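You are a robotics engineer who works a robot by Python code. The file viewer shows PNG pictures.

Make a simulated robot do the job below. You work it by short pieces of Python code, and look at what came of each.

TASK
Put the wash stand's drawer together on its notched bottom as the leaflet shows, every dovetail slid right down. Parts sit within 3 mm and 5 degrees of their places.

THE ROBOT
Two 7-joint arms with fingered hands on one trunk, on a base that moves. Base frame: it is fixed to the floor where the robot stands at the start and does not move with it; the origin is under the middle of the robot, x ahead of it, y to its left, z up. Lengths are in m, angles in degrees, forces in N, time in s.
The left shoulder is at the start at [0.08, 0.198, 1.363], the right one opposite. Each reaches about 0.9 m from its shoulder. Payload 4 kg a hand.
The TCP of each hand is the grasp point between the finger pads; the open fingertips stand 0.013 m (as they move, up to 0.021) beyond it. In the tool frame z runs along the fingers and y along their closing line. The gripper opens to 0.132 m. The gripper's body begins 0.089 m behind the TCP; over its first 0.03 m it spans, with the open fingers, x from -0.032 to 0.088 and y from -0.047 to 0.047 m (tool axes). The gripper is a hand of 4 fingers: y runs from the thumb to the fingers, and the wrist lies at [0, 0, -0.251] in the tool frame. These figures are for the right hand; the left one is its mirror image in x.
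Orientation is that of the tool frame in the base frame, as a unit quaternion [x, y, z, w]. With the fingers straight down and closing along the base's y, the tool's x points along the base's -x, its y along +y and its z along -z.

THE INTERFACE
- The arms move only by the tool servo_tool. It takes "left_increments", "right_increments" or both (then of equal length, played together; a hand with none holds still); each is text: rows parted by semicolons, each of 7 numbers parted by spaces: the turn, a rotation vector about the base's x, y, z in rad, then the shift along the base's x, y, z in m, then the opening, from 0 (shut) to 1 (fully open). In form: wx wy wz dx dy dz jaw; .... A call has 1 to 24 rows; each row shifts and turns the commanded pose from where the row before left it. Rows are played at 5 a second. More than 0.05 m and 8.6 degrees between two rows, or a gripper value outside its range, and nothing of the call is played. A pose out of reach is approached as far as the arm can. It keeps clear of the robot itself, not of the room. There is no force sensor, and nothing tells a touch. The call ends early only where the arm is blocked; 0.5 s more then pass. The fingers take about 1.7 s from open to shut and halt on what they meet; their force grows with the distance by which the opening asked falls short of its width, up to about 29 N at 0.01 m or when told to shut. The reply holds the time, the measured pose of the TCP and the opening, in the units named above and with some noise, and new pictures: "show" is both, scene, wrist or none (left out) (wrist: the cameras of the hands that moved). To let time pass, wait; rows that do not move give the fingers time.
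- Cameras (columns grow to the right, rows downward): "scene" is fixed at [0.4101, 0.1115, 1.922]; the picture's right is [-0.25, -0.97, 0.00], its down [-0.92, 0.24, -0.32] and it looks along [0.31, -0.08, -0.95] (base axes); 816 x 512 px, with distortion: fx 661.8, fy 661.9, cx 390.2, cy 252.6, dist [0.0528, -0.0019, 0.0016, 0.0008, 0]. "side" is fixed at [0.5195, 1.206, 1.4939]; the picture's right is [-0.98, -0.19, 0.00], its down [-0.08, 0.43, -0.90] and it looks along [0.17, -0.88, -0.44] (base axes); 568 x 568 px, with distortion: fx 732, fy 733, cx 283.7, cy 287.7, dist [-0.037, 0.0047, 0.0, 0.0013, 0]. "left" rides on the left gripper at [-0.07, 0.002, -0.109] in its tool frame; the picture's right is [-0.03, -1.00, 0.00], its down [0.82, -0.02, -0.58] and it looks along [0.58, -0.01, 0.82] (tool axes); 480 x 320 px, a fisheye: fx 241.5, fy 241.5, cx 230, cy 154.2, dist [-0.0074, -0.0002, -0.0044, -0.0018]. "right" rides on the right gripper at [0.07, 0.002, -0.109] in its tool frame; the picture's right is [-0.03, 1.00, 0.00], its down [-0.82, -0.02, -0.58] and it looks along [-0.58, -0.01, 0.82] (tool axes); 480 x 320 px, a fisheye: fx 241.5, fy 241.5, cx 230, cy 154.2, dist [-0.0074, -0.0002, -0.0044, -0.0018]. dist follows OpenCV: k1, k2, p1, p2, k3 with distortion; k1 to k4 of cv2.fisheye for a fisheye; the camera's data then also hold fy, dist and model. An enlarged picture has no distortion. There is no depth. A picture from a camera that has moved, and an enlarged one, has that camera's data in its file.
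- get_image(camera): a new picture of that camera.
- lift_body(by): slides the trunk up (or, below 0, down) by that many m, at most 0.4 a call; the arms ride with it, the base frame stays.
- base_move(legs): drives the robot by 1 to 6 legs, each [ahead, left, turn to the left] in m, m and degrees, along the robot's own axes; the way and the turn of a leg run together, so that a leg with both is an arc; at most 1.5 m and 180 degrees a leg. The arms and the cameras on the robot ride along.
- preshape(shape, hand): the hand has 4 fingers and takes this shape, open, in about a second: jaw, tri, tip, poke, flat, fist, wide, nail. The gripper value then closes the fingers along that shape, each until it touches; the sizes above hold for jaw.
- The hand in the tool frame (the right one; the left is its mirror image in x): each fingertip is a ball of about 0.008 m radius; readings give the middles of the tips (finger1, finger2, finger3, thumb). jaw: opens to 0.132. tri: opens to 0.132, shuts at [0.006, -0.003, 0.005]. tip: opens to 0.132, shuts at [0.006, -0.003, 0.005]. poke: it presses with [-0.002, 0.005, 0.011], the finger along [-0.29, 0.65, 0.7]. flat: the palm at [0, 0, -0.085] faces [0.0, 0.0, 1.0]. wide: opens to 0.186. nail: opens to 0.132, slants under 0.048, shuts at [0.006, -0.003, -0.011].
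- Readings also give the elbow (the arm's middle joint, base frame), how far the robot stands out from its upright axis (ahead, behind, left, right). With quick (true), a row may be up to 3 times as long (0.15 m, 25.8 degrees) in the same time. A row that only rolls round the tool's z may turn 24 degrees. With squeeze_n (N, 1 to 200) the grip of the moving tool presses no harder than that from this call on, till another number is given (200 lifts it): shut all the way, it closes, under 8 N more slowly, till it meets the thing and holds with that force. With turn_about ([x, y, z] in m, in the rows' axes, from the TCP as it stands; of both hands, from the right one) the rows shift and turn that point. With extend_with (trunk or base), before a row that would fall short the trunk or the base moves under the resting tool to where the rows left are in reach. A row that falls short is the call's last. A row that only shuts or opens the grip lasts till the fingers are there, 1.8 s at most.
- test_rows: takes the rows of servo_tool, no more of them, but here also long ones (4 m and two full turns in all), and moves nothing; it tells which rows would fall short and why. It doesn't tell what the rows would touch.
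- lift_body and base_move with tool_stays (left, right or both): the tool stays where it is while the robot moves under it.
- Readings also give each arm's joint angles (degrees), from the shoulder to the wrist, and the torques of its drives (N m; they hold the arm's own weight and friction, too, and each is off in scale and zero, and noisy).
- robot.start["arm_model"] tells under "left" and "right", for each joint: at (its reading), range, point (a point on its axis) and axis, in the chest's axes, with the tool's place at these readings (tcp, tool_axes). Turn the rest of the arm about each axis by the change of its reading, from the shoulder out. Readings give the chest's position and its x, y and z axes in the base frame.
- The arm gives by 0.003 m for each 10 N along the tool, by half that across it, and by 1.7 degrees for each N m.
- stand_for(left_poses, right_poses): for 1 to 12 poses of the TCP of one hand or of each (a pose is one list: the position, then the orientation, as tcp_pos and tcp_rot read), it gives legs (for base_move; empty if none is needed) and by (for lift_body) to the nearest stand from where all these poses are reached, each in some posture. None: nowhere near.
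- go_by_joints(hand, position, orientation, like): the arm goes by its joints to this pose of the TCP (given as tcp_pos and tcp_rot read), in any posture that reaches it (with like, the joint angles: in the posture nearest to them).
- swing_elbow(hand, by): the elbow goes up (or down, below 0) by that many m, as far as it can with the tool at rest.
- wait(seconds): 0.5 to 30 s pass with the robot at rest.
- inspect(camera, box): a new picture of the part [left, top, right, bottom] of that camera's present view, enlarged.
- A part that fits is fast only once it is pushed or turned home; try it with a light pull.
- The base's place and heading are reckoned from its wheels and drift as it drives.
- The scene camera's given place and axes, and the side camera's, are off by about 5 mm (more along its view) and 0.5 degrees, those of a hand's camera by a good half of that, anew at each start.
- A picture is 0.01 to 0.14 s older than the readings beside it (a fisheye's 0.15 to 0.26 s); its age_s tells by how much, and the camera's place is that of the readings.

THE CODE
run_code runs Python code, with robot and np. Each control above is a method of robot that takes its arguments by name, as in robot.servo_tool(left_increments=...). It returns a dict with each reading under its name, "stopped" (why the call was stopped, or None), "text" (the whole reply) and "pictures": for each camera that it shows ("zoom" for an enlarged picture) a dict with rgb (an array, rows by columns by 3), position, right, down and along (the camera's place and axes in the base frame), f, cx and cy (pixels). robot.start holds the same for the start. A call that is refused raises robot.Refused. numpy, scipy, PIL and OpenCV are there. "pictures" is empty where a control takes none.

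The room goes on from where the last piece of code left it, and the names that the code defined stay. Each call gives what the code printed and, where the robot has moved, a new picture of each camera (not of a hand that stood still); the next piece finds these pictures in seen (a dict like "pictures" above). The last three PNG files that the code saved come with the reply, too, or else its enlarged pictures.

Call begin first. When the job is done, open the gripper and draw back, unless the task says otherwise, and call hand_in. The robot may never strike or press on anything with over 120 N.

Request:
begin()

```text
The code runs in /workdir/runs/start0.
t: 0.0
left_tcp_pos: [0.4136, 0.1997, 1.0234]
left_tcp_rot: [-0.001, 1.0, 0.0, 0.0]
left_width: 0.1318
left_shape: jaw
left_fingertips: [[-0.0179, 0.0744, 0.0048], [0.0186, 0.0739, 0.0052], [0.0177, -0.074, 0.0049], [-0.0182, -0.0735, 0.0051]]
left_joint angles: [0.4, -41.7, 95.1, 63.9, 108.6, 160.9, -161.8]
left_joint torques: [-0.19, 5.83, 17.86, 6.02, 0.12, -0.05, -0.02]
left_elbow: [0.1256, 0.1977, 1.1688]
right_tcp_pos: [0.3555, -0.1566, 1.0221]
right_tcp_rot: [0.0, 1.0, -0.001, 0.002]
right_width: 0.1319
right_shape: jaw
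right_fingertips: [[0.0181, 0.0733, 0.0044], [-0.0185, 0.0745, 0.0049], [-0.0181, -0.0746, 0.0043], [0.0183, -0.0739, 0.005]]
right_joint angles: [-8.6, -56.9, 95.1, 80.0, 105.8, 163.9, 24.4]
right_joint torques: [-0.19, 3.51, 10.55, 6.9, -0.05, -0.02, -0.01]
right_elbow: [0.0689, -0.1967, 1.1634]
trunk travel left (down, up): [-0.773, 0.067]
robot x, y, heading: [-0.0017, -0.0008, 0.1]
stands out: [0.508, 0.275, 0.283, 0.278]
chest position: [0.0014, -0.0002, 1.363]
chest axes: [[1.0, 0.0, -0.001], [0.0, 1.0, 0.0], [0.001, 0.0, 1.0]]
at 0 s; pictures: scene, right, left, side
```

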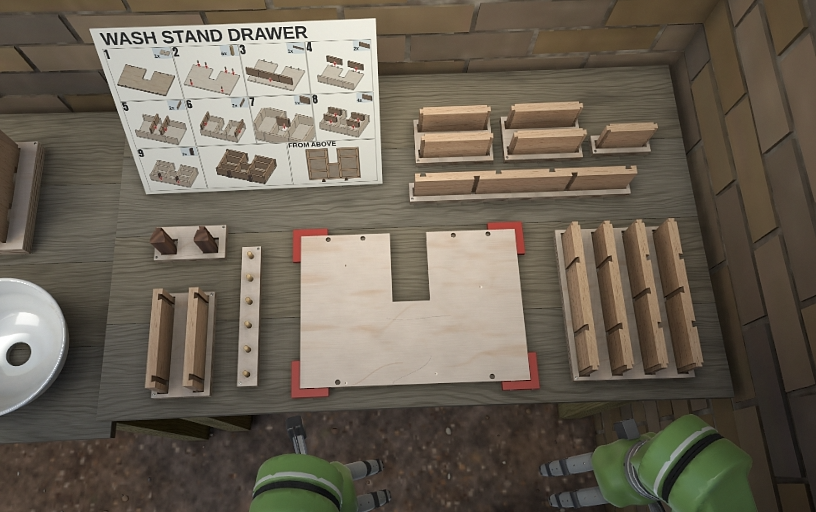

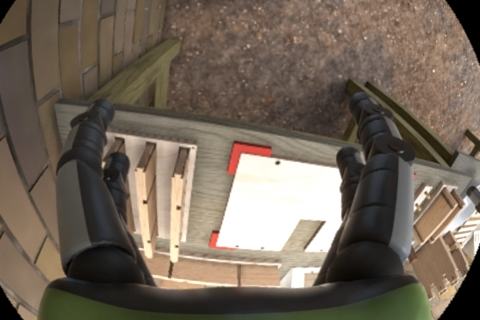

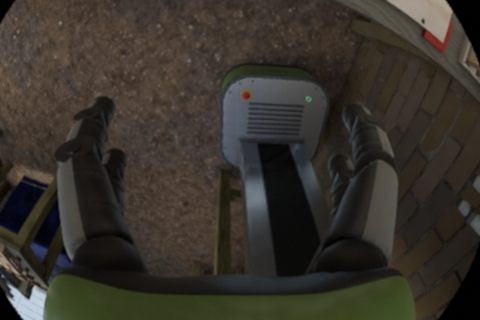

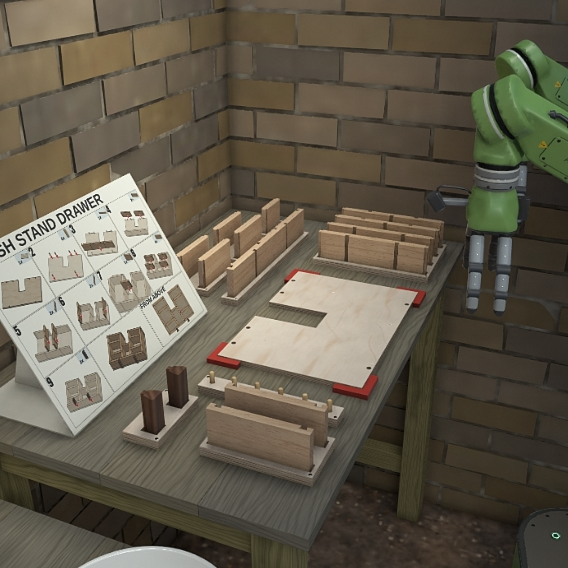

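```python
from PIL import Image
import os
def save(p,name):
    Image.fromarray(p['rgb']).save(name)
r=robot.inspect(camera='scene',box=[85,10,390,200])
p=r['pictures']['zoom']; print(p['rgb'].shape,{k:v for k,v in p.items() if k!='rgb'})
save(p,'z1.png')
print(robot.start.keys()); print(robot.start['arm_model'])
print(r['text'])
```

```text
(510, 816, 3) {'position': array([0.4101, 0.1115, 1.922 ]), 'right': array([-0.2529, -0.9675,  0.    ]), 'down': array([-0.918 ,  0.2399, -0.3159]), 'along': array([ 0.3057, -0.0799, -0.9488]), 'f': 1786.2, 'cx': 815.9, 'cy': 651.0, 'age_s': 0.02}
dict_keys(['stopped', 'text', 't', 'left_tcp_pos', 'left_tcp_rot', 'left_width', 'left_shape', 'left_fingertips', 'left_joint angles', 'left_joint torques', 'left_elbow', 'right_tcp_pos', 'right_tcp_rot', 'right_width', 'right_shape', 'right_fingertips', 'right_joint angles', 'right_joint torques', 'right_elbow', 'trunk travel left (down, up)', 'robot x, y, heading', 'stands out', 'chest position', 'chest axes', 'pictures', 'arm_model'])
{'left': {'at': [0.38, -41.69, 95.11, 63.88, 108.55, 160.95, -161.82], 'range': [[-107.0, 107.0], [-66.0, 124.0], [-26.0, 95.0], [2.0, 147.0], [-164.0, 164.0], [-164.0, 164.0], [-172.0, 172.0]], 'point': [[0.0785, 0.1975, 0.1003], [0.0786, 0.1975, 0.0002], [-0.033, 0.1967, -0.1253], [0.1234, 0.1978, -0.1963], [0.2267, 0.1985, -0.1834], [0.411, 0.1997, -0.0881], [0.411, 0.1997, -0.1581]], 'axis': [[-0.001, 0.0, 1.0], [0.0066, -1.0, 0.0], [0.0066, -1.0, 0.0], [0.0066, -1.0, 0.0], [-0.8881, -0.0059, -0.4595], [-0.8233, 0.27, 0.4993], [-0.0011, 0.0, 1.0]], 'slides': [False, False, False, False, False, False, False], 'tcp': [0.4112, 0.1997, -0.3394], 'tool_axes': [[-1.0, -0.0002, -0.0011], [-0.0002, 1.0, 0.0], [0.0011, 0.0, -1.0]]}, 'right': {'at': [-8.57, -56.91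, 95.11, 79.98, 105.84, 163.86, 24.41], 'range': [[-107.0, 107.0], [-66.0, 124.0], [-26.0, 95.0], [2.0, 147.0], [-164.0, 164.0], [-164.0, 164.0], [-172.0, 172.0]], 'point': [[0.0785, -0.1976, 0.1003], [0.0786, -0.1976, 0.0002], [-0.0604, -0.2186, -0.0916], [0.0704, -0.1988, -0.2012], [0.1723, -0.1835, -0.1867], [0.353, -0.1562, -0.0885], [0.3533, -0.1562, -0.1585]], 'axis': [[0.001, 0.0, -1.0], [0.1491, -0.9888, 0.0001], [0.1491, -0.9888, 0.0001], [0.1491, -0.9888, 0.0001], [0.8711, 0.1314, 0.4732], [0.7903, 0.3581, -0.4972], [0.0034, 0.0007, -1.0]], 'slides': [False, False, False, False, False, False, False], 'tcp': [0.3539, -0.156, -0.3399], 'tool_axes': [[-1.0, 0.0002, -0.0034], [0.0002, 1.0, 0.0007], [0.0034, 0.0007, -1.0]]}}
2.70 times; it has an f, cx and cy of its own
at 0 s; pictures: z1.png
```

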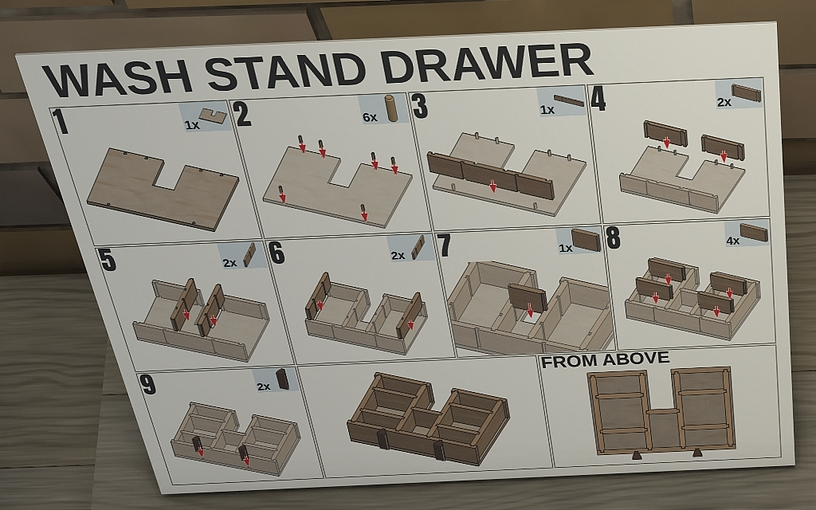

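```python
def zoom(cam,box,name=None):
    r=robot.inspect(camera=cam,box=box)
    p=r['pictures']['zoom']
    if name: save(p,name)
    return p
zoom('scene',[165,38,305,100],'z1.png')
zoom('scene',[240,32,380,100],'z2.png')
zoom('scene',[110,92,250,150],'z3.png')
```

```text
at 0 s; pictures: z1.png, z2.png, z3.png
```

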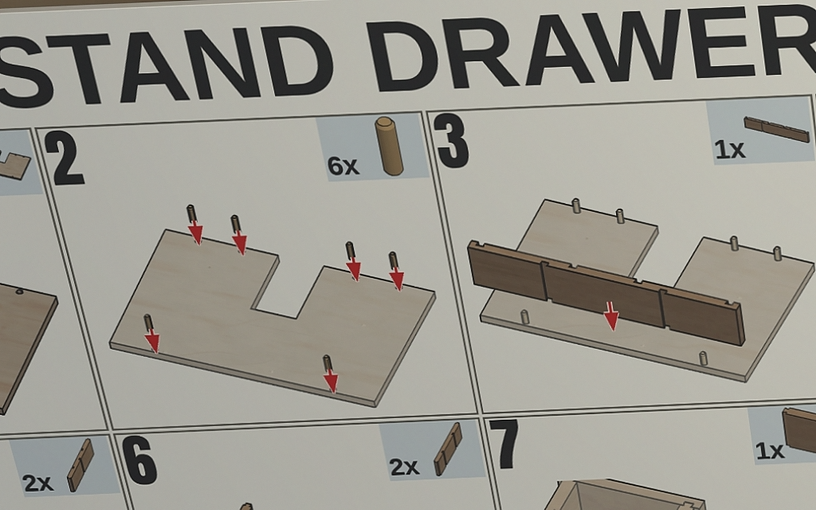

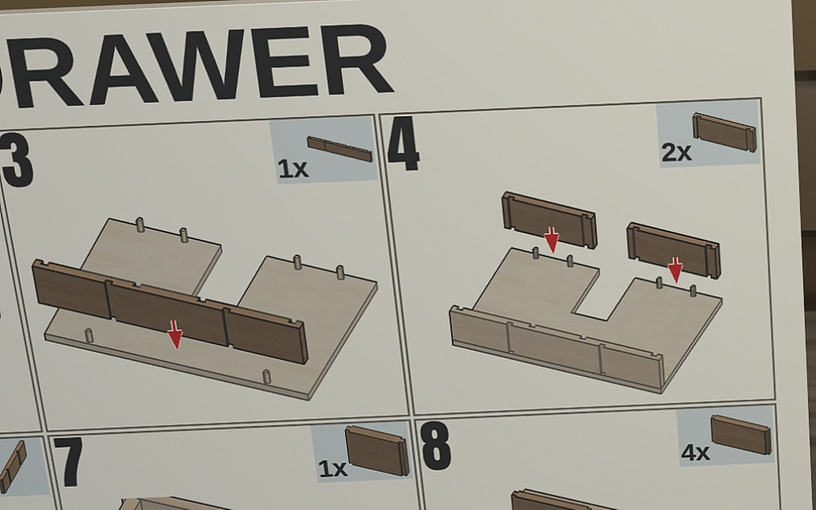

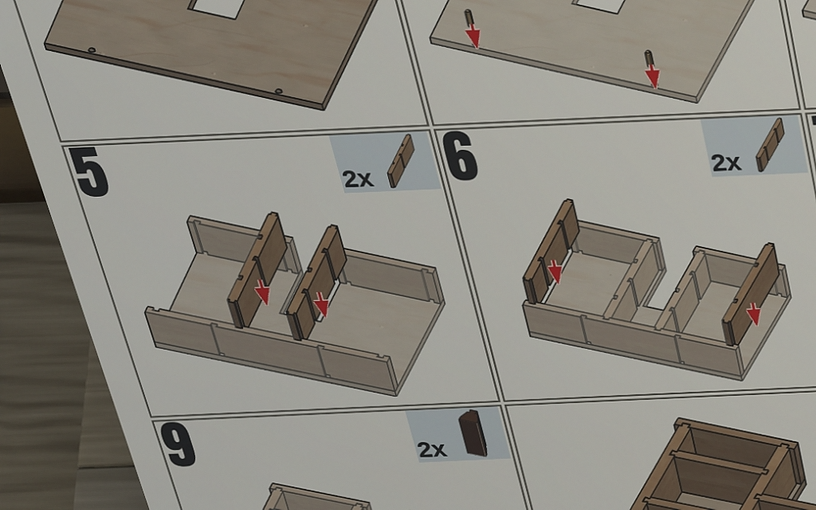

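```python
zoom('scene',[245,88,385,150],'z1.png')
zoom('scene',[135,138,285,198],'z2.png')
zoom('scene',[280,135,385,190],'z3.png')
```

```text
at 0 s; pictures: z1.png, z2.png, z3.png
```

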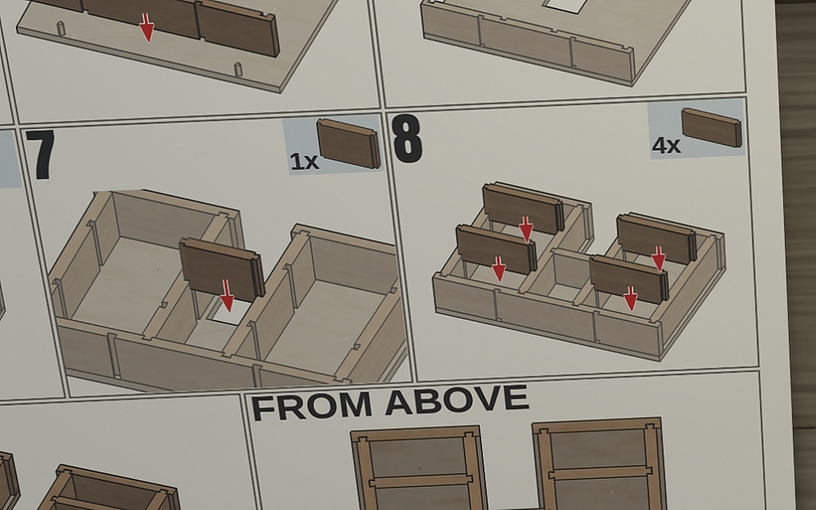

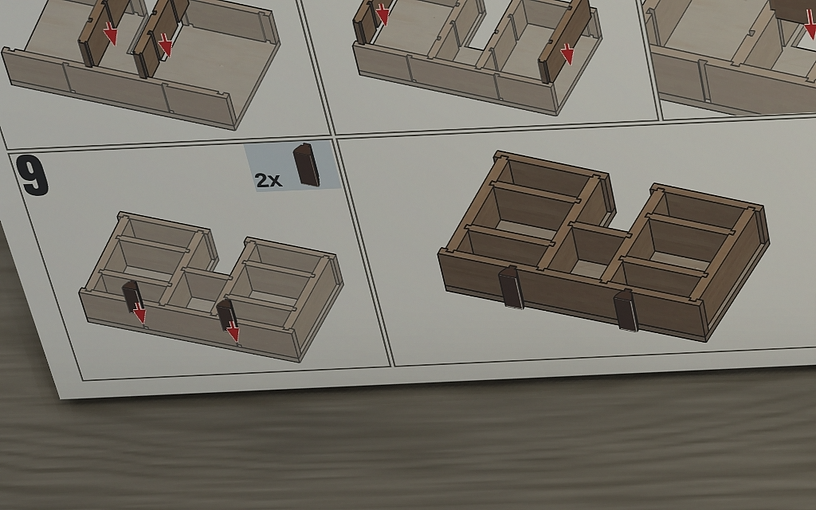

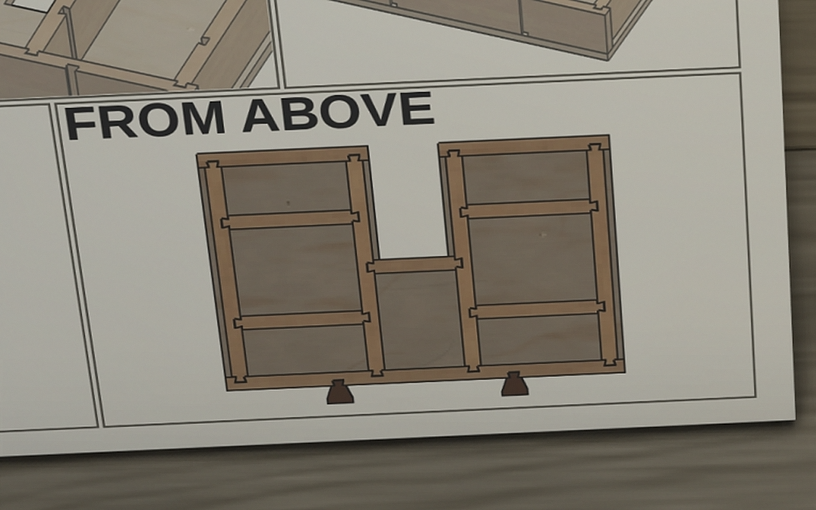

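```python
zoom('scene',[400,85,670,215],'z1.png')
zoom('scene',[530,205,730,395],'z2.png')
zoom('scene',[130,210,300,410],'z3.png')
```

```text
at 0 s; pictures: z1.png, z2.png, z3.png
```

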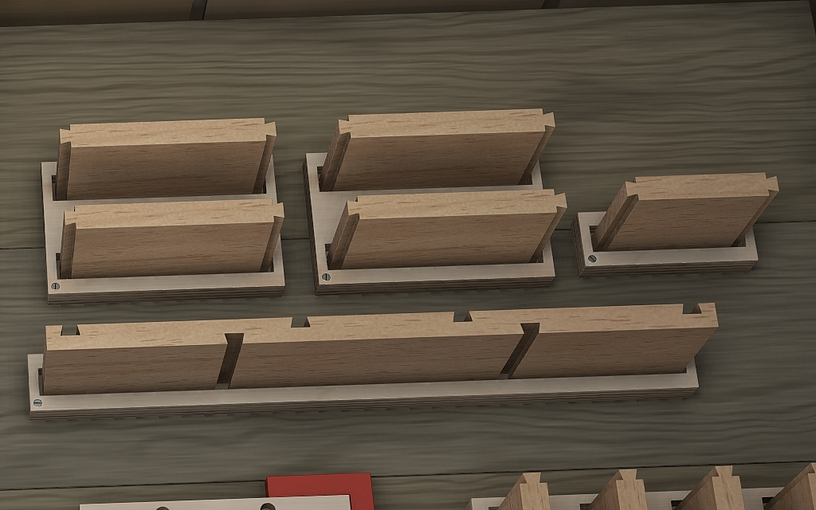

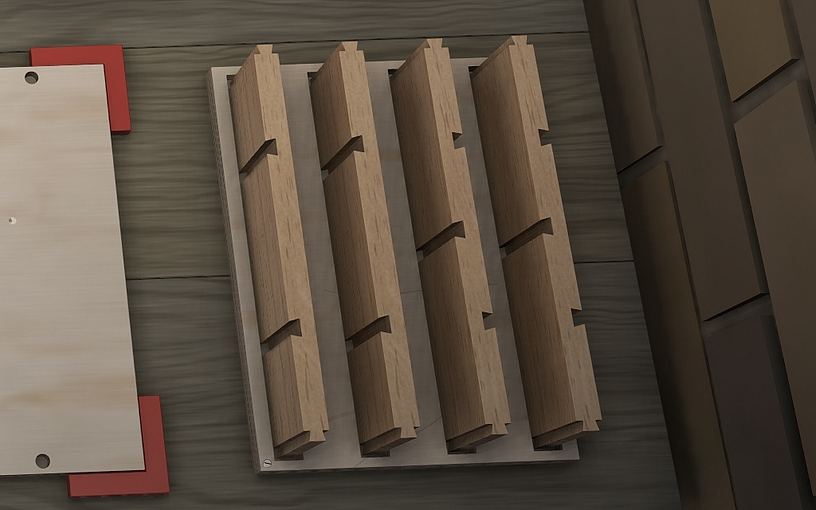

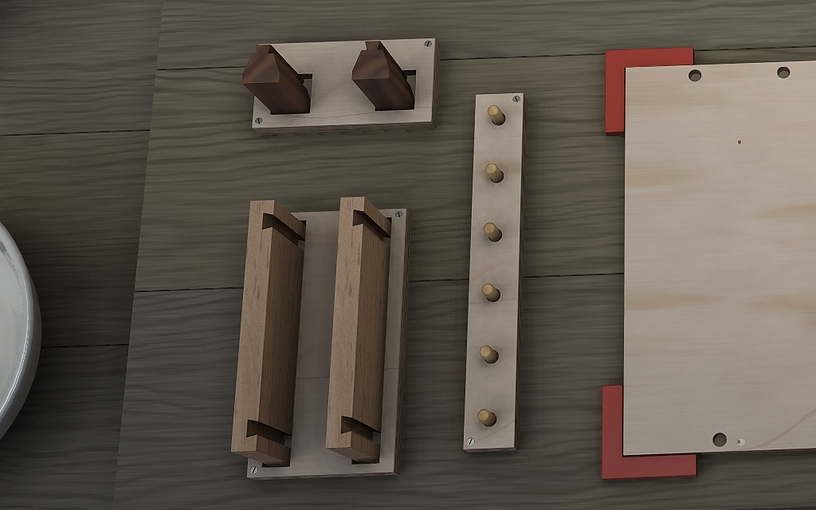

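```python
Z={}
Z['s_bot']=zoom('scene',[280,210,550,405],'z1.png')
Z['d_near']=zoom('side',[110,330,390,500],'z2.png')
Z['d_far']=zoom('side',[170,180,460,330],'z3.png')
for k,p in Z.items(): print(k,p['rgb'].shape,{k:v for k,v in p.items() if k!='rgb'})
for k,p in robot.start['pictures'].items(): print(k,p['rgb'].shape,{k:v for k,v in p.items() if k!='rgb'})
```

```text
s_bot (510, 816, 3) {'position': array([0.4101, 0.1115, 1.922 ]), 'right': array([-0.2529, -0.9675,  0.    ]), 'down': array([-0.918 ,  0.2399, -0.3159]), 'along': array([ 0.3057, -0.0799, -0.9488]), 'f': 1736.3, 'cx': 343.5, 'cy': 111.6, 'age_s': 0.02}
d_near (568, 568, 3) {'position': array([0.5195, 1.206 , 1.4939]), 'right': array([-0.9824, -0.187 ,  0.    ]), 'down': array([-0.0824,  0.4328, -0.8977]), 'along': array([ 0.1678, -0.8819, -0.4406]), 'f': 1477.2, 'cx': 352.7, 'cy': 26.1, 'age_s': 0.045}
d_far (568, 568, 3) {'position': array([0.5195, 1.206 , 1.4939]), 'right': array([-0.9824, -0.187 ,  0.    ]), 'down': array([-0.0824,  0.4328, -0.8977]), 'along': array([ 0.1678, -0.8819, -0.4406]), 'f': 1430.4, 'cx': 222.7, 'cy': 348.0, 'age_s': 0.045}
scene (512, 816, 3) {'position': array([0.4101, 0.1115, 1.922 ]), 'right': array([-0.2529, -0.9675,  0.    ]), 'down': array([-0.918 ,  0.2399, -0.3159]), 'along': array([ 0.3057, -0.0799, -0.9488]), 'f': 661.8, 'cx': 390.2, 'cy': 252.6, 'fy': 661.9, 'dist': array([ 0.0528, -0.0019,  0.0016,  0.0008,  0.    ]), 'model': 'radial', 'age_s': 0.02}
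right (320, 480, 3) {'position': array([ 0.2858, -0.1546,  1.1314]), 'right': array([0.0256, 0.9997, 0.0017]), 'down': array([ 0.8154, -0.0218,  0.5786]), 'along': array([ 0.5784, -0.0134, -0.8157]), 'f': 241.5, 'cx': 230.0, 'cy': 154.2, 'fy': 241.5, 'dist': array([-0.0074, -0.0002, -0.0044, -0.0018]), 'model': 'fisheye', 'age_s': 0.257}
left (320, 480, 3) {'position': array([0.4816, 0.199 , 1.1304]), 'right': array([ 2.600e-02, -9.997e-01, -8.000e-04]), 'down': array([-0.8161, -0.0218,  0.5775]), 'along': array([-0.5773, -0.0144, -0.8163]), 'f': 241.5, 'cx': 230.0, 'cy': 154.2, 'fy': 241.5, 'dist': array([-0.0074, -0.0002, -0.0044, -0.0018]), 'model': 'fisheye', 'age_s': 0.184}
side (568, 568, 3) {'position': array([0.5195, 1.206 , 1.4939]), 'right': array([-0.9824, -0.187 ,  0.    ]), 'down': array([-0.0824,  0.4328, -0.8977]), 'along': array([ 0.1678, -0.8819, -0.4406]), 'f': 732.0, 'cx': 283.7, 'cy': 287.7, 'fy': 733.0, 'dist': array([-0.037 ,  0.0047,  0.    ,  0.0013,  0.    ]), 'model': 'radial', 'age_s': 0.045}
at 0 s; pictures: z1.png, z2.png, z3.png
```

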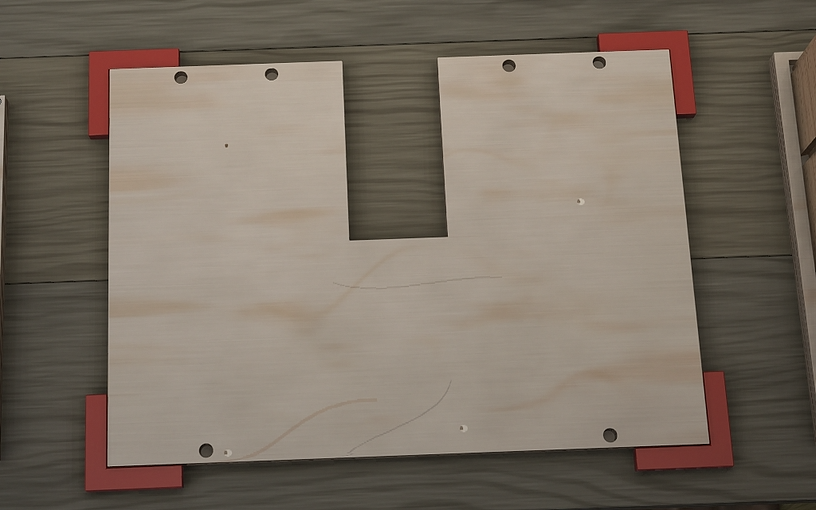

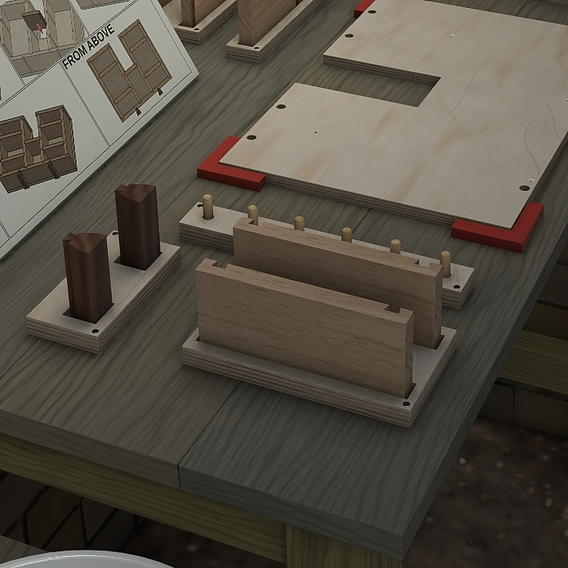

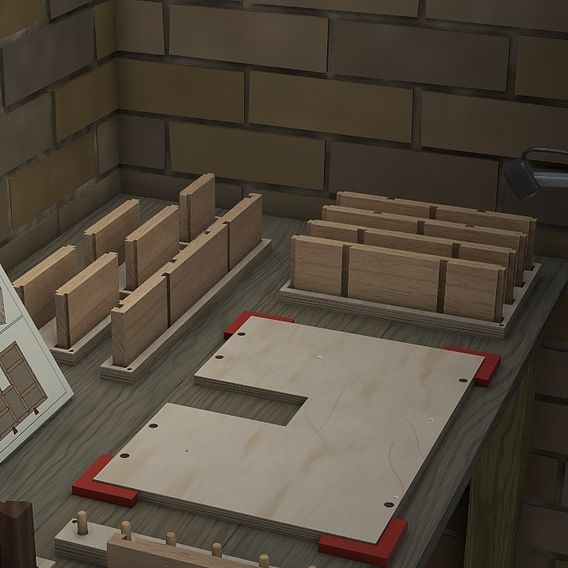

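```python
import cv2
from scipy.spatial.transform import Rotation as Rot
from scipy.optimize import least_squares
np.set_printoptions(precision=4,suppress=True,linewidth=160)
def camR(p): 
    M=np.array([p['right'],p['down'],p['along']],float).T
    U,_,Vt=np.linalg.svd(M); return U@Vt
def ray(p,uv):
    u,v=uv
    fy=p.get('fy',p['f'])
    if p.get('model')=='fisheye':
        K=np.array([[p['f'],0,p['cx']],[0,fy,p['cy']],[0,0,1]])
        x,y=cv2.fisheye.undistortPoints(np.array([[[u,v]]],float),K,np.array(p['dist']))[0,0]
    elif p.get('model')=='radial':
        K=np.array([[p['f'],0,p['cx']],[0,fy,p['cy']],[0,0,1]])
        x,y=cv2.undistortPoints(np.array([[[u,v]]],float),K,np.array(p['dist']))[0,0]
    else:
        x,y=(u-p['cx'])/p['f'],(v-p['cy'])/fy
    d=camR(p)@np.array([x,y,1.]); return np.array(p['position'],float),d/np.linalg.norm(d)
def proj(p,X):
    X=np.atleast_2d(np.array(X,float)); c=(X-p['position'])@camR(p)
    fy=p.get('fy',p['f'])
    K=np.array([[p['f'],0,p['cx']],[0,fy,p['cy']],[0,0,1]])
    if p.get('model')=='fisheye':
        return cv2.fisheye.projectPoints(c[None],np.zeros(3),np.zeros(3),K,np.array(p['dist']))[0][0]
    if p.get('model')=='radial':
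        return cv2.projectPoints(c,np.zeros(3),np.zeros(3),K,np.array(p['dist']))[0][:,0]
    return np.c_[c[:,0]/c[:,2]*p['f']+p['cx'],c[:,1]/c[:,2]*fy+p['cy']]
def onz(p,uv,z):
    o,d=ray(p,uv); return o+d*(z-o[2])/d[2]
def tri(obs):
    A=np.zeros((3,3));b=np.zeros(3);rs=[ray(p,uv) for p,uv in obs]
    for o,d in rs:
        M=np.eye(3)-np.outer(d,d);A+=M;b+=M@o
    X=np.linalg.solve(A,b)
    return X,np.array([np.linalg.norm(np.cross(X-o,d)) for o,d in rs])
s=Z['s_bot'];d=Z['d_far']
pts={'h1':((180.5,77.5),(124,455.5)),'h2':((271,74),(153.5,426)),'h3':((509,65.5),(219,357)),'h4':((599,62.5),(241,334)),'h5':((206,450.5),(388.5,504.5)),'h6':((610,435.5),(463,380.5)),
'cBL':((109.5,69.5),(93,479)),'cFL':((107,466),(376,544)),'cBR':((669.5,49.5),(251,316)),'cFR':((710,444),(485,357)),'nL':((349.5,240),(285,426)),'nR':((448,237),(308,398)),'nBL':((342.5,61),(170,403)),'nBR':((438,58),(195,376))}
P={}
for k,(a,b) in pts.items():
    X,e=tri([(s,a),(d,b)]);P[k]=X;print(k,X,e)
for a,b in [('cBL','cBR'),('cFL','cFR'),('cFL','cBL'),('cFR','cBR'),('h1','h2'),('h3','h4'),('h1','h4'),('h5','h6'),('nL','nR'),('nL','nBL')]:
    v=P[b]-P[a];print(a,b,np.linalg.norm(v),np.degrees(np.arctan2(v[1],v[0])))
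```

```text
h1 [0.8148 0.1188 0.8326] [0.003 0.003]
h2 [0.8016 0.0599 0.8324] [0.0026 0.0026]
h3 [ 0.768  -0.0955  0.832 ] [0.0032 0.0032]
h4 [ 0.7552 -0.1543  0.8318] [0.0034 0.0034]
h5 [0.5712 0.1583 0.834 ] [0.0033 0.0033]
h6 [ 0.5171 -0.0871  0.8336] [0.0037 0.0037]
cBL [0.832  0.1634 0.8326] [0.0027 0.0027]
cFL [0.5768 0.2198 0.8338] [0.0027 0.0027]
cBR [ 0.7525 -0.2031  0.8311] [0.0036 0.0036]
cFR [ 0.4966 -0.1458  0.8331] [0.0039 0.0039]
nL [0.6788 0.0381 0.8333] [0.0033 0.0033]
nR [ 0.6652 -0.0241  0.8318] [0.0035 0.0035]
nBL [0.7975 0.0114 0.8322] [0.0016 0.0016]
nBR [ 0.7848 -0.0511  0.8309] [0.0025 0.0025]
cBL cBR 0.3749853943004232 -102.23794019493488
cFL cFR 0.37425301308005654 -102.3792398616112
cFL cBL 0.26129722208307776 -12.454593745739379
cFR cBR 0.26222876025560954 -12.613599571944082
h1 h2 0.060431302181849535 -102.63108129040022
h3 h4 0.06026457066149365 -102.32505693726016
h1 h4 0.27961611896139726 -102.32090595996537
h5 h6 0.25128444514337506 -102.43390392381015
nL nR 0.06374497627133315 -102.35260894605696
nL nBL 0.12169847900069596 -12.684949762241706
at 0 s; pictures: none, as the robot has not moved
```

```python
import time
S0=robot.start['pictures']['scene'];D0=robot.start['pictures']['side']
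th=np.radians(-12.4);U=np.array([np.cos(th),np.sin(th),0]);V=np.array([-np.sin(th),np.cos(th),0]);EZ=np.array([0,0,1.])
O=np.mean([onz(s,pts[k][0],0.833) for k in ['cBL','cBR','cFL','cFR']],0);print(O)
def T(X): X=np.array(X)-O; return np.array([X@U,X@V,X[2]])
for k in pts: print(k,T(onz(s,pts[k][0],0.833)))
for n,uv,z in [('tFL',(97,420),.82),('tFR',(735,396),.82),('tBR',(668,65),.82),('tBL',(130,90),.82),('dow1',(250,255),.85),('dow6',(247,373),.85),('pull1',(157,236),.89),('pull2',(200,234),.89),('back1',(156,340),.89),('back2',(194,340),.89),('frontL',(415,175),.89),('frontR',(637,168),.89),('div1',(455,109),.89),('div2',(456,133),.89),('div3',(546,105),.89),('div4',(550,130),.89),('div5',(631,126),.89),('w1a',(575,220),.89),('w1b',(594,370),.89),('w4a',(668,218),.89),('w4b',(697,367),.89),('leafL',(146,194),.82),('leafR',(382,184),.82)]:
    print(n,T(onz(S0,uv,z)))
print('robot',T([0,0,0]))
print(tri([(S0,(97,420)),(D0,(308,545))]),tri([(S0,(735,396)),(D0,(465,243))]),tri([(S0,(668,65)),(D0,(232,196))]))
print(tri([(S0,(91,29)),(D0,(-60,270))]),tri([(S0,(375,19)),(D0,(131,174))]))
zoom('side',[300,230,568,568],'z1.png')
zoom('left',[100,20,400,300],'z2.png')
zoom('right',[100,20,420,300],'z3.png')
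```

```text
[0.661  0.0088 0.833 ]
h1 [0.1234 0.1396 0.    ]
h2 [0.1235 0.0794 0.    ]
h3 [ 0.1233 -0.0794  0.    ]
h4 [ 0.123  -0.1396  0.    ]
h5 [-0.123   0.1261  0.    ]
h6 [-0.1236 -0.1252  0.    ]
cBL [0.1309 0.1868 0.    ]
cFL [-0.1301  0.1875  0.    ]
cBR [ 0.1304 -0.1875  0.    ]
cFR [-0.1313 -0.1869  0.    ]
nL [0.0078 0.0317 0.    ]
nR [ 0.0073 -0.0319  0.    ]
nBL [0.1308 0.0314 0.    ]
nBR [ 0.1305 -0.0324  0.    ]
tFL [-0.1635  0.5118 -0.013 ]
tFR [-0.1649 -0.5132 -0.013 ]
tBR [ 0.4568 -0.5131 -0.013 ]
tBL [ 0.4432  0.5113 -0.013 ]
dow1 [0.0947 0.271  0.017 ]
dow6 [-0.1045  0.2698  0.017 ]
pull1 [0.1204 0.4159 0.057 ]
pull2 [0.1211 0.3458 0.057 ]
back1 [-0.053   0.4046  0.057 ]
back2 [-0.0557  0.3457  0.057 ]
frontL [ 0.2143 -0.0149  0.057 ]
frontR [ 0.2117 -0.3927  0.057 ]
div1 [ 0.3391 -0.0919  0.057 ]
div2 [ 0.2917 -0.0904  0.057 ]
div3 [ 0.3401 -0.2526  0.057 ]
div4 [ 0.2906 -0.2542  0.057 ]
div5 [ 0.292  -0.3946  0.057 ]
w1a [ 0.1215 -0.2764  0.057 ]
w1b [-0.1263 -0.2733  0.057 ]
w4a [ 0.1189 -0.4291  0.057 ]
w4b [-0.1266 -0.43    0.057 ]
leafL [ 0.2279  0.4661 -0.013 ]
leafR [ 0.2314  0.0418 -0.013 ]
robot [-0.6437 -0.1506 -0.833 ]
(array([0.6135, 0.5461, 0.8143]), array([0.0013, 0.0013])) (array([ 0.393 , -0.4562,  0.8221]), array([0.0032, 0.0032])) (array([ 0.9864, -0.5667,  0.8599]), array([0.0094, 0.0094]))
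(array([1.1571, 0.391 , 1.0647]), array([0.0081, 0.0081])) (array([ 1.0439, -0.0303,  1.0849]), array([0.0004, 0.0004]))
at 0 s; pictures: z1.png, z2.png, z3.png
```

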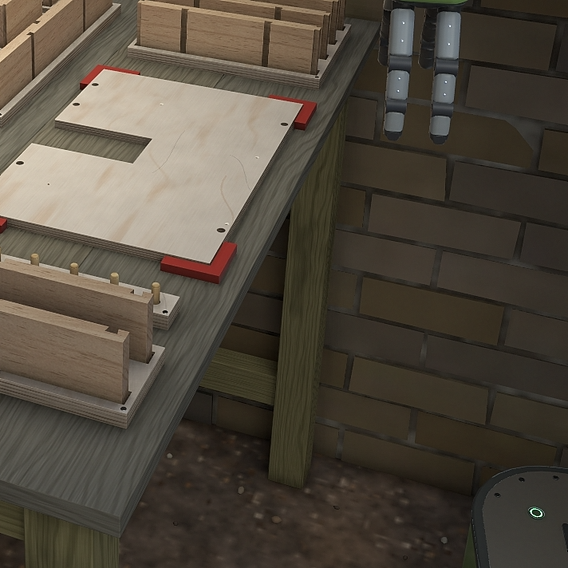

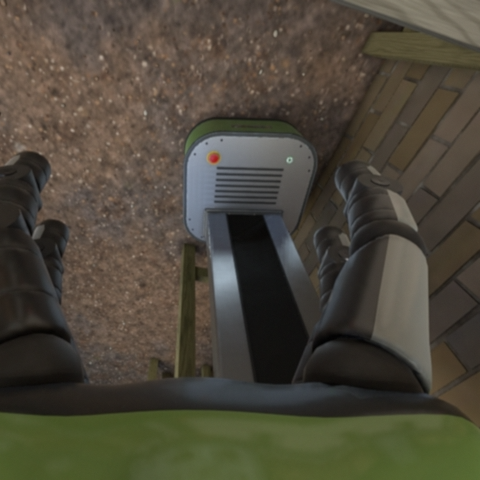

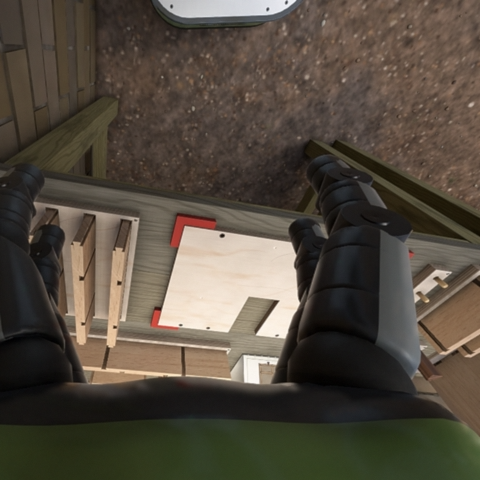

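```python
AM=robot.start['arm_model']
def fk(hand,q,allpts=False):
    m=AM[hand];R=np.eye(3);t=np.zeros(3);ps=[]
    for i in range(7):
        a=np.array(m['axis'][i]);a=a/np.linalg.norm(a);p=np.array(m['point'][i])
        ps.append(R@p+t)
        Ri=Rot.from_rotvec(a*np.radians(q[i]-m['at'][i])).as_matrix()
        t=t+R@(p-Ri@p);R=R@Ri
    X=R@np.array(m['tcp'])+t;Rt=R@np.array(m['tool_axes']).T
    return (X,Rt,np.array(ps)) if allpts else (X,Rt)
def ik(hand,X,Rt,q0=None,n=1,margin=2):
    m=AM[hand];lo=np.array(m['range'])[:,0]+margin;hi=np.array(m['range'])[:,1]-margin
    sols=[]
    for k in range(n):
        q=np.clip(np.array(q0 if (q0 is not None and k==0) else np.random.uniform(lo,hi),float),lo+.01,hi-.01)
        def f(q):
            x,R=fk(hand,q);return np.r_[x-X,0.3*Rot.from_matrix(R@Rt.T).as_rotvec()]
        r=least_squares(f,q,bounds=(lo,hi),x_scale=50,max_nfev=40)
        if np.linalg.norm(r.fun)<1e-3: sols.append(r.x)
    return sols
def Rdown(a):
    # tool pointing down, tool x along base direction a (deg)
    x=np.array([np.cos(np.radians(a)),np.sin(np.radians(a)),0]);z=np.array([0,0,-1.]);return np.array([x,np.cross(z,x),z]).T
def W(u,v,z): return np.array([O[0],O[1],0])+u*U+v*V+z*EZ
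def pose(u,v,z,a): return list(W(u,v,z))+list(Rot.from_matrix(Rdown(a-12.4)).as_quat())
Rp=[pose(.34,-.09,.88,90),pose(.34,-.09,.97,90),pose(.29,-.39,.88,90),pose(0,-.43,.88,180),pose(-.123,0,.88,90),pose(0,.17,.88,0),pose(0,.17,.98,0),pose(-.123,0,.98,90),pose(-.06,.1,.98,90),pose(.06,.1,.98,90)]
Lp=[pose(.12,.41,.88,0),pose(-.05,.40,.88,0),pose(-.104,.27,.85,0),pose(-.123,-.125,.85,0),pose(.123,-.14,.85,0),pose(.123,-.11,.97,90),pose(-.14,-.09,.97,0)]
for kw in [dict(right_poses=Rp),dict(left_poses=Lp),dict(left_poses=Lp,right_poses=Rp)]:
    try:
        r=robot.stand_for(**kw);print(r['text'])
    except Exception as e: print(e)
```

```text
legs: [[0.45, 0.075, 0.0]]
by: 0.0
legs: [[0.375, 0.0, 0.0], [0.0, 0.0, -15.0]]
by: 0.0
legs: None
by: None
at 0 s; pictures: scene, side
```

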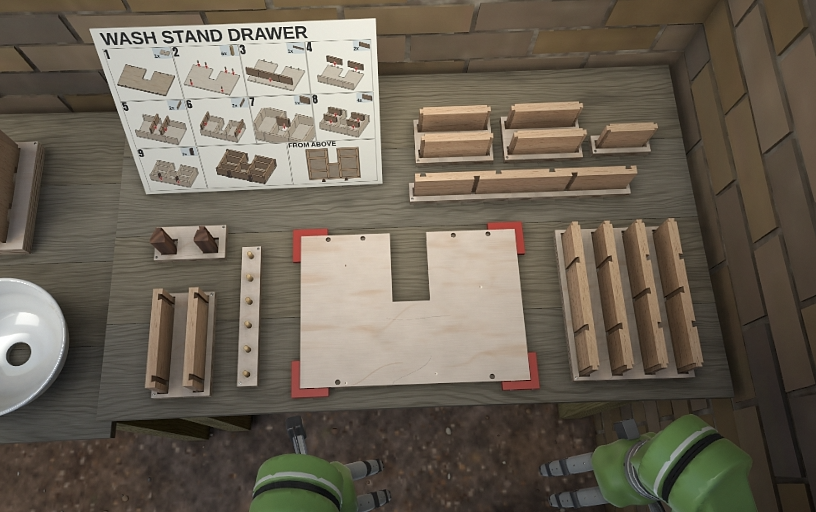

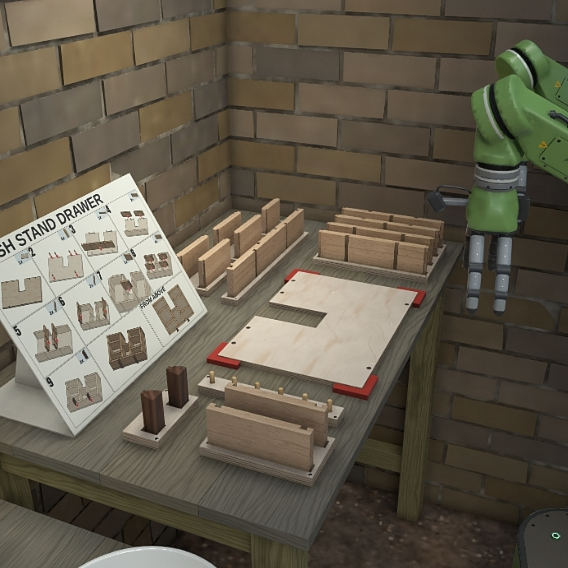

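```python
m=AM['right'];pp=np.array(m['point'])
print([np.linalg.norm(pp[i+1]-pp[i]) for i in range(6)])
# planar sampling
import itertools
res=[]
q=np.array(m['at'],float);q[0]=0
def planar(q2,q3,q4):
    qq=q.copy();qq[1:4]=q2,q3,q4
    _,_,ps=fk('right',qq,True);w=ps[5];fa=(ps[5]-ps[4]);fa/=np.linalg.norm(fa)
    return w[0]-0.0785,w[2],np.degrees(np.arctan2(fa[2],fa[0])),ps[2][0]-.0785,ps[2][2],ps[3][0]-.0785,ps[3][2]
print(planar(0,0,0),planar(90,0,0),planar(0,90,0),planar(0,0,90))
G=np.array([(a,b,c)+planar(a,b,c) for a in np.arange(-64,123,6) for b in np.arange(-24,95,7.8) for c in np.arange(4,147,7)])
ok=(G[:,5]<27)&(G[:,5]>-85)
for z in [0.05,0,-.05,-.1,-.15,-.2,-.25,-.3,-.35]:
    k=ok&(abs(G[:,4]-z)<.008)&(G[:,3]>0)
    print(z,G[k,3].min(),G[k,3].max())
```

```text
[np.float64(0.10010004995003749), np.float64(0.16789651574705178), np.float64(0.1717930149918791), np.float64(0.10405743606297439), np.float64(0.2074632979589402), np.float64(0.070000642854191)]
(np.float64(0.0008308143376258709), np.float64(-0.6407747475353426), np.float64(-89.92824855168402), np.float64(0.0002641842243182313), np.float64(-0.1676964339654426), np.float64(0.03644959591832672), np.float64(-0.3356352511565537)) (np.float64(0.641074745806044), np.float64(0.0009308203107380453), np.float64(0.07175326869432919), np.float64(0.1679964358120521), np.float64(0.0003641796537310789), np.float64(0.3359352494525427), np.float64(0.036549603949727866)) (np.float64(0.4733424942183101), np.float64(-0.1671297933084355), np.float64(0.07175326869434451), np.float64(0.0002641842243182313), np.float64(-0.1676964339654426), np.float64(0.16820299786480886), np.float64(-0.13151100966944576)) (np.float64(0.34158909227182804), np.float64(-0.37125403479554364), np.float64(0.07175326869432153), np.float64(0.0002641842243182313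), np.float64(-0.1676964339654426), np.float64(0.03644959591832672), np.float64(-0.3356352511565537))
0.05 0.607370951548336 0.64488343271991
0 0.48853511537772243 0.6438427593350265
-0.05 0.4338071472225983 0.6447528978673422
-0.1 0.273641669665676 0.6362269183177353
-0.15 0.10143371943206712 0.6290743526057441
-0.2 0.09198905437122308 0.6106585225789316
-0.25 0.03159147942410022 0.5991294035308034
-0.3 0.02505633370325462 0.5706297112573837
-0.35 0.013334463923241072 0.5436191510737314
at 0 s; pictures: none, as the robot has not moved
```

```python
import pickle
def mosaic(cam,box,tile,f=None):
    l,t,r_,b=box;tw,thh=tile;tiles=[]
    nx=int(np.ceil((r_-l-tw)/(tw*0.88)))+1;ny=int(np.ceil((b-t-thh)/(thh*0.88)))+1
    for y in np.linspace(t,b-thh,max(ny,1)):
        for x in np.linspace(l,r_-tw,max(nx,1)):
            tiles.append(zoom(cam,[int(x),int(y),int(x)+tw,int(y)+thh]))
    f=f or np.median([p['f'] for p in tiles])
    x0=min(-p['cx']/p['f'] for p in tiles);x1=max((p['rgb'].shape[1]-p['cx'])/p['f'] for p in tiles)
    y0=min(-p['cy']/p['f'] for p in tiles);y1=max((p['rgb'].shape[0]-p['cy'])/p['f'] for p in tiles)
    Wd,H=int((x1-x0)*f),int((y1-y0)*f);cx,cy=-x0*f,-y0*f
    acc=np.zeros((H,Wd,3),np.float32);w=np.zeros((H,Wd),np.float32)
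    for p in tiles:
        k=f/p['f'];M=np.array([[k,0,cx-k*p['cx']],[0,k,cy-k*p['cy']]])
        h,ww=p['rgb'].shape[:2]
        wt=np.minimum.outer(np.minimum(np.arange(h),np.arange(h)[::-1]),np.minimum(np.arange(ww),np.arange(ww)[::-1])).astype(np.float32)
        wt=np.clip(wt-1,0,20)
        ww_=cv2.warpAffine(wt,M,(Wd,H));acc+=cv2.warpAffine(p['rgb'].astype(np.float32),M,(Wd,H),flags=cv2.INTER_CUBIC)*ww_[...,None];w+=ww_
    out=dict(tiles[0]);out.update(rgb=np.clip(acc/np.maximum(w,1e-6)[...,None],0,255).astype(np.uint8),f=f,cx=cx,cy=cy)
    return out
t0=time.time()
MS=mosaic('scene',[130,85,720,410],(136,85));MD=mosaic('side',[110,185,460,500],(95,95))
print(time.time()-t0,MS['rgb'].shape,MD['rgb'].shape,MS['f'],MD['f'])
pickle.dump((MS,MD),open('mos0.pkl','wb'))
def crop(p,X,half=(400,250),name=None,k=1):
    u,v=proj(p,X)[0];l=int(u-half[0]);t=int(v-half[1])
    M=np.array([[k,0,-k*l],[0,k,-k*t]],float)
    q=dict(p);q.update(rgb=cv2.warpAffine(p['rgb'],M,(int(2*half[0]*k),int(2*half[1]*k)),flags=cv2.INTER_CUBIC),f=p['f']*k,cx=(p['cx']-l)*k,cy=(p['cy']-t)*k)
    if name: save(q,name)
    return q
crop(MS,W(.25,-.1,.87),(400,300),'z1.png')
crop(MS,W(-.07,-.35,.87),(400,300),'z2.png')
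crop(MD,W(.06,.34,.86),(450,350),'z3.png');
```

```text
60.395979166030884 (1948, 3520, 3) (1885, 2097, 3) 3977.8 4363.35
at 0 s; pictures: z1.png, z2.png, z3.png
```

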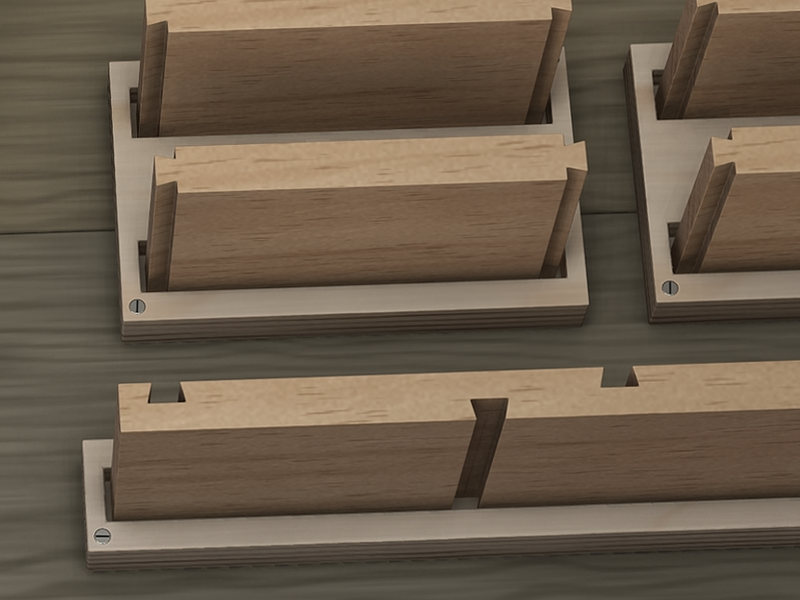

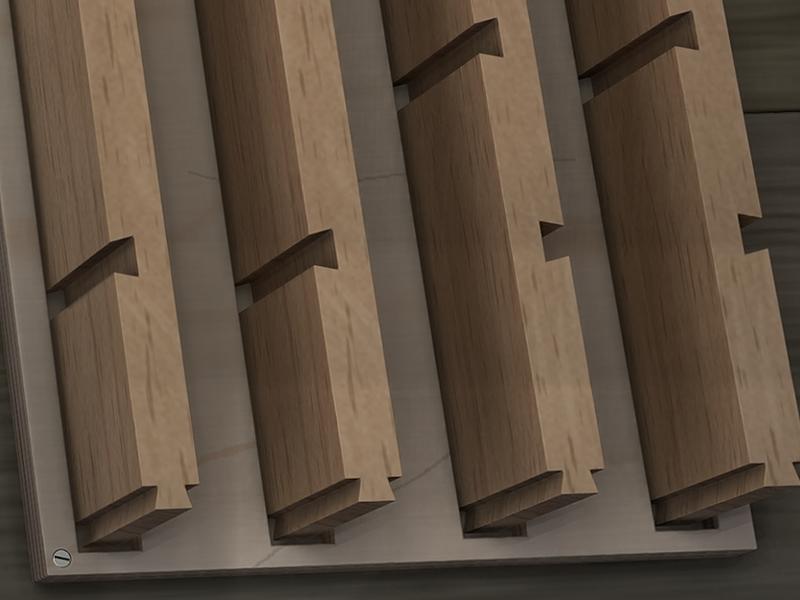

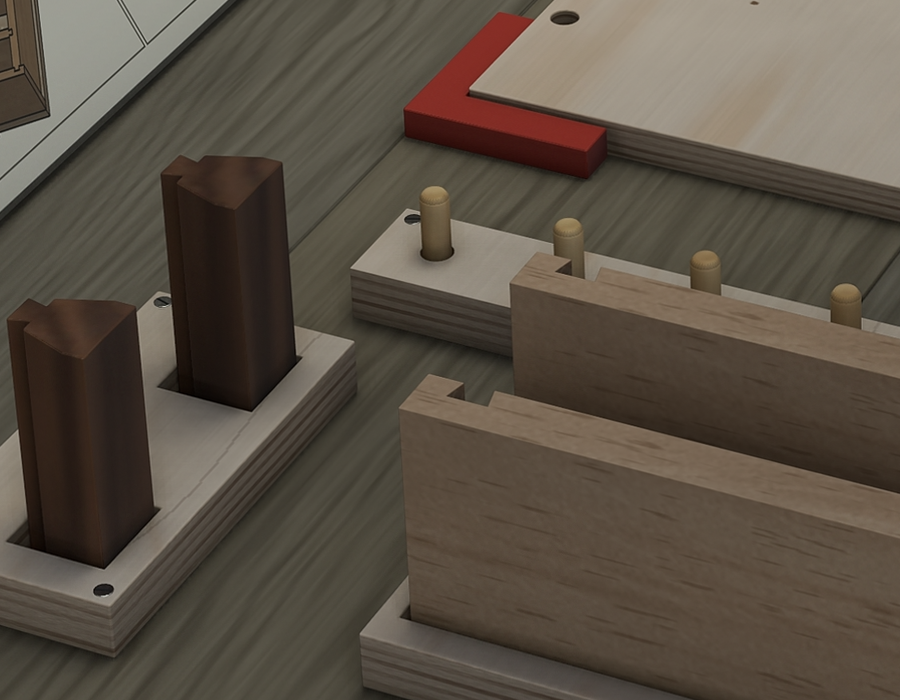

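```python
tgt=W(-.40,0,0)
r=robot.base_move(legs=[[0,0,-12.5],[float(tgt@U),float(tgt@V),0]])
print(r['text'])
rs=[robot.wait(seconds=0.5) for i in range(8)]
for r in rs: print(r['t'],r['left_tcp_pos'],r['left_tcp_rot'],r['right_tcp_pos'],r['right_tcp_rot'],r['robot x, y, heading'],r['right_joint torques'])
```

```text
t: 3.4
left_tcp_pos: [0.7208, 0.198, 1.0215]
left_tcp_rot: [0.108, 0.994, 0.0, -0.003]
left_width: 0.1318
left_shape: jaw
left_fingertips: [[-0.0179, 0.0744, 0.0048], [0.0186, 0.0739, 0.0052], [0.0177, -0.074, 0.0049], [-0.0182, -0.0735, 0.0051]]
left_joint angles: [0.4, -41.6, 95.2, 63.7, 108.5, 161.0, -161.8]
left_joint torques: [-0.05, 5.31, 18.16, 6.15, 0.16, -0.02, -0.06]
left_elbow: [0.4387, 0.2588, 1.1672]
right_tcp_pos: [0.5865, -0.1362, 1.0223]
right_tcp_rot: [0.109, 0.994, 0.0, -0.001]
right_width: 0.1319
right_shape: jaw
right_fingertips: [[0.0181, 0.0733, 0.0044], [-0.0185, 0.0745, 0.0049], [-0.0181, -0.0746, 0.0043], [0.0183, -0.0739, 0.005]]
right_joint angles: [-8.5, -56.9, 95.2, 79.8, 105.8, 163.9, 24.3]
right_joint torques: [-0.4, 3.12, 10.71, 7.06, -0.07, 0.01, -0.01]
right_elbow: [0.2987, -0.115, 1.1615]
trunk travel left (down, up): [-0.773, 0.067]
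robot x, y, heading: [0.2729, 0.0929, -12.3]
stands out: [0.51, 0.275, 0.284, 0.277]
chest position: [0.2747, 0.0935, 1.3633]
chest axes: [[0.9762, -0.217, -0.0022], [0.217, 0.9762, -0.0007], [0.0023, 0.0002, 1.0]]
3.9 [0.7198, 0.1981, 1.0217] [0.108, 0.994, 0.0, -0.002] [0.5864, -0.1379, 1.0222] [0.109, 0.994, 0.0, 0.0] [0.2728, 0.0929, -12.3] [-0.21, 3.68, 10.63, 6.83, -0.05, 0.04, -0.01]
4.4 [0.7195, 0.1981, 1.0218] [0.108, 0.994, 0.0, -0.002] [0.5862, -0.1378, 1.0223] [0.109, 0.994, 0.0, 0.0] [0.2728, 0.0929, -12.3] [-0.22, 3.61, 10.47, 6.99, -0.02, 0.0, -0.01]
4.9 [0.7197, 0.1982, 1.0217] [0.108, 0.994, 0.0, -0.002] [0.5864, -0.1378, 1.0223] [0.109, 0.994, 0.0, 0.0] [0.2728, 0.0929, -12.3] [-0.26, 3.68, 10.53, 6.85, -0.03, 0.01, -0.01]
5.4 [0.7198, 0.1982, 1.0217] [0.108, 0.994, 0.0, -0.002] [0.5864, -0.1378, 1.0223] [0.109, 0.994, 0.0, 0.0] [0.2728, 0.0929, -12.3] [-0.28, 3.53, 10.6, 6.82, -0.04, 0.01, 0.0]
5.9 [0.7198, 0.1982, 1.0217] [0.108, 0.994, 0.0, -0.002] [0.5864, -0.1378, 1.0223] [0.109, 0.994, 0.0, 0.0] [0.2728, 0.0929, -12.3] [-0.25, 3.66, 10.61, 6.89, -0.03, 0.01, -0.01]
6.4 [0.7197, 0.1982, 1.0217] [0.108, 0.994, 0.0, -0.002] [0.5864, -0.1378, 1.0223] [0.109, 0.994, 0.0, 0.0] [0.2728, 0.0929, -12.3] [-0.28, 3.49, 10.58, 6.9, -0.03, 0.0, -0.02]
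6.9 [0.7198, 0.1982, 1.0217] [0.108, 0.994, 0.0, -0.002] [0.5864, -0.1378, 1.0223] [0.109, 0.994, 0.0, 0.0] [0.2728, 0.0929, -12.3] [-0.32, 3.65, 10.59, 6.89, -0.04, 0.01, -0.02]
7.4 [0.7197, 0.1982, 1.0217] [0.108, 0.994, 0.0, -0.002] [0.5864, -0.1378, 1.0223] [0.109, 0.994, 0.0, 0.0] [0.2728, 0.0929, -12.3] [-0.22, 3.66, 10.61, 6.9, -0.03, 0.01, -0.01]
at 7 s; pictures: scene, right, left, side
```

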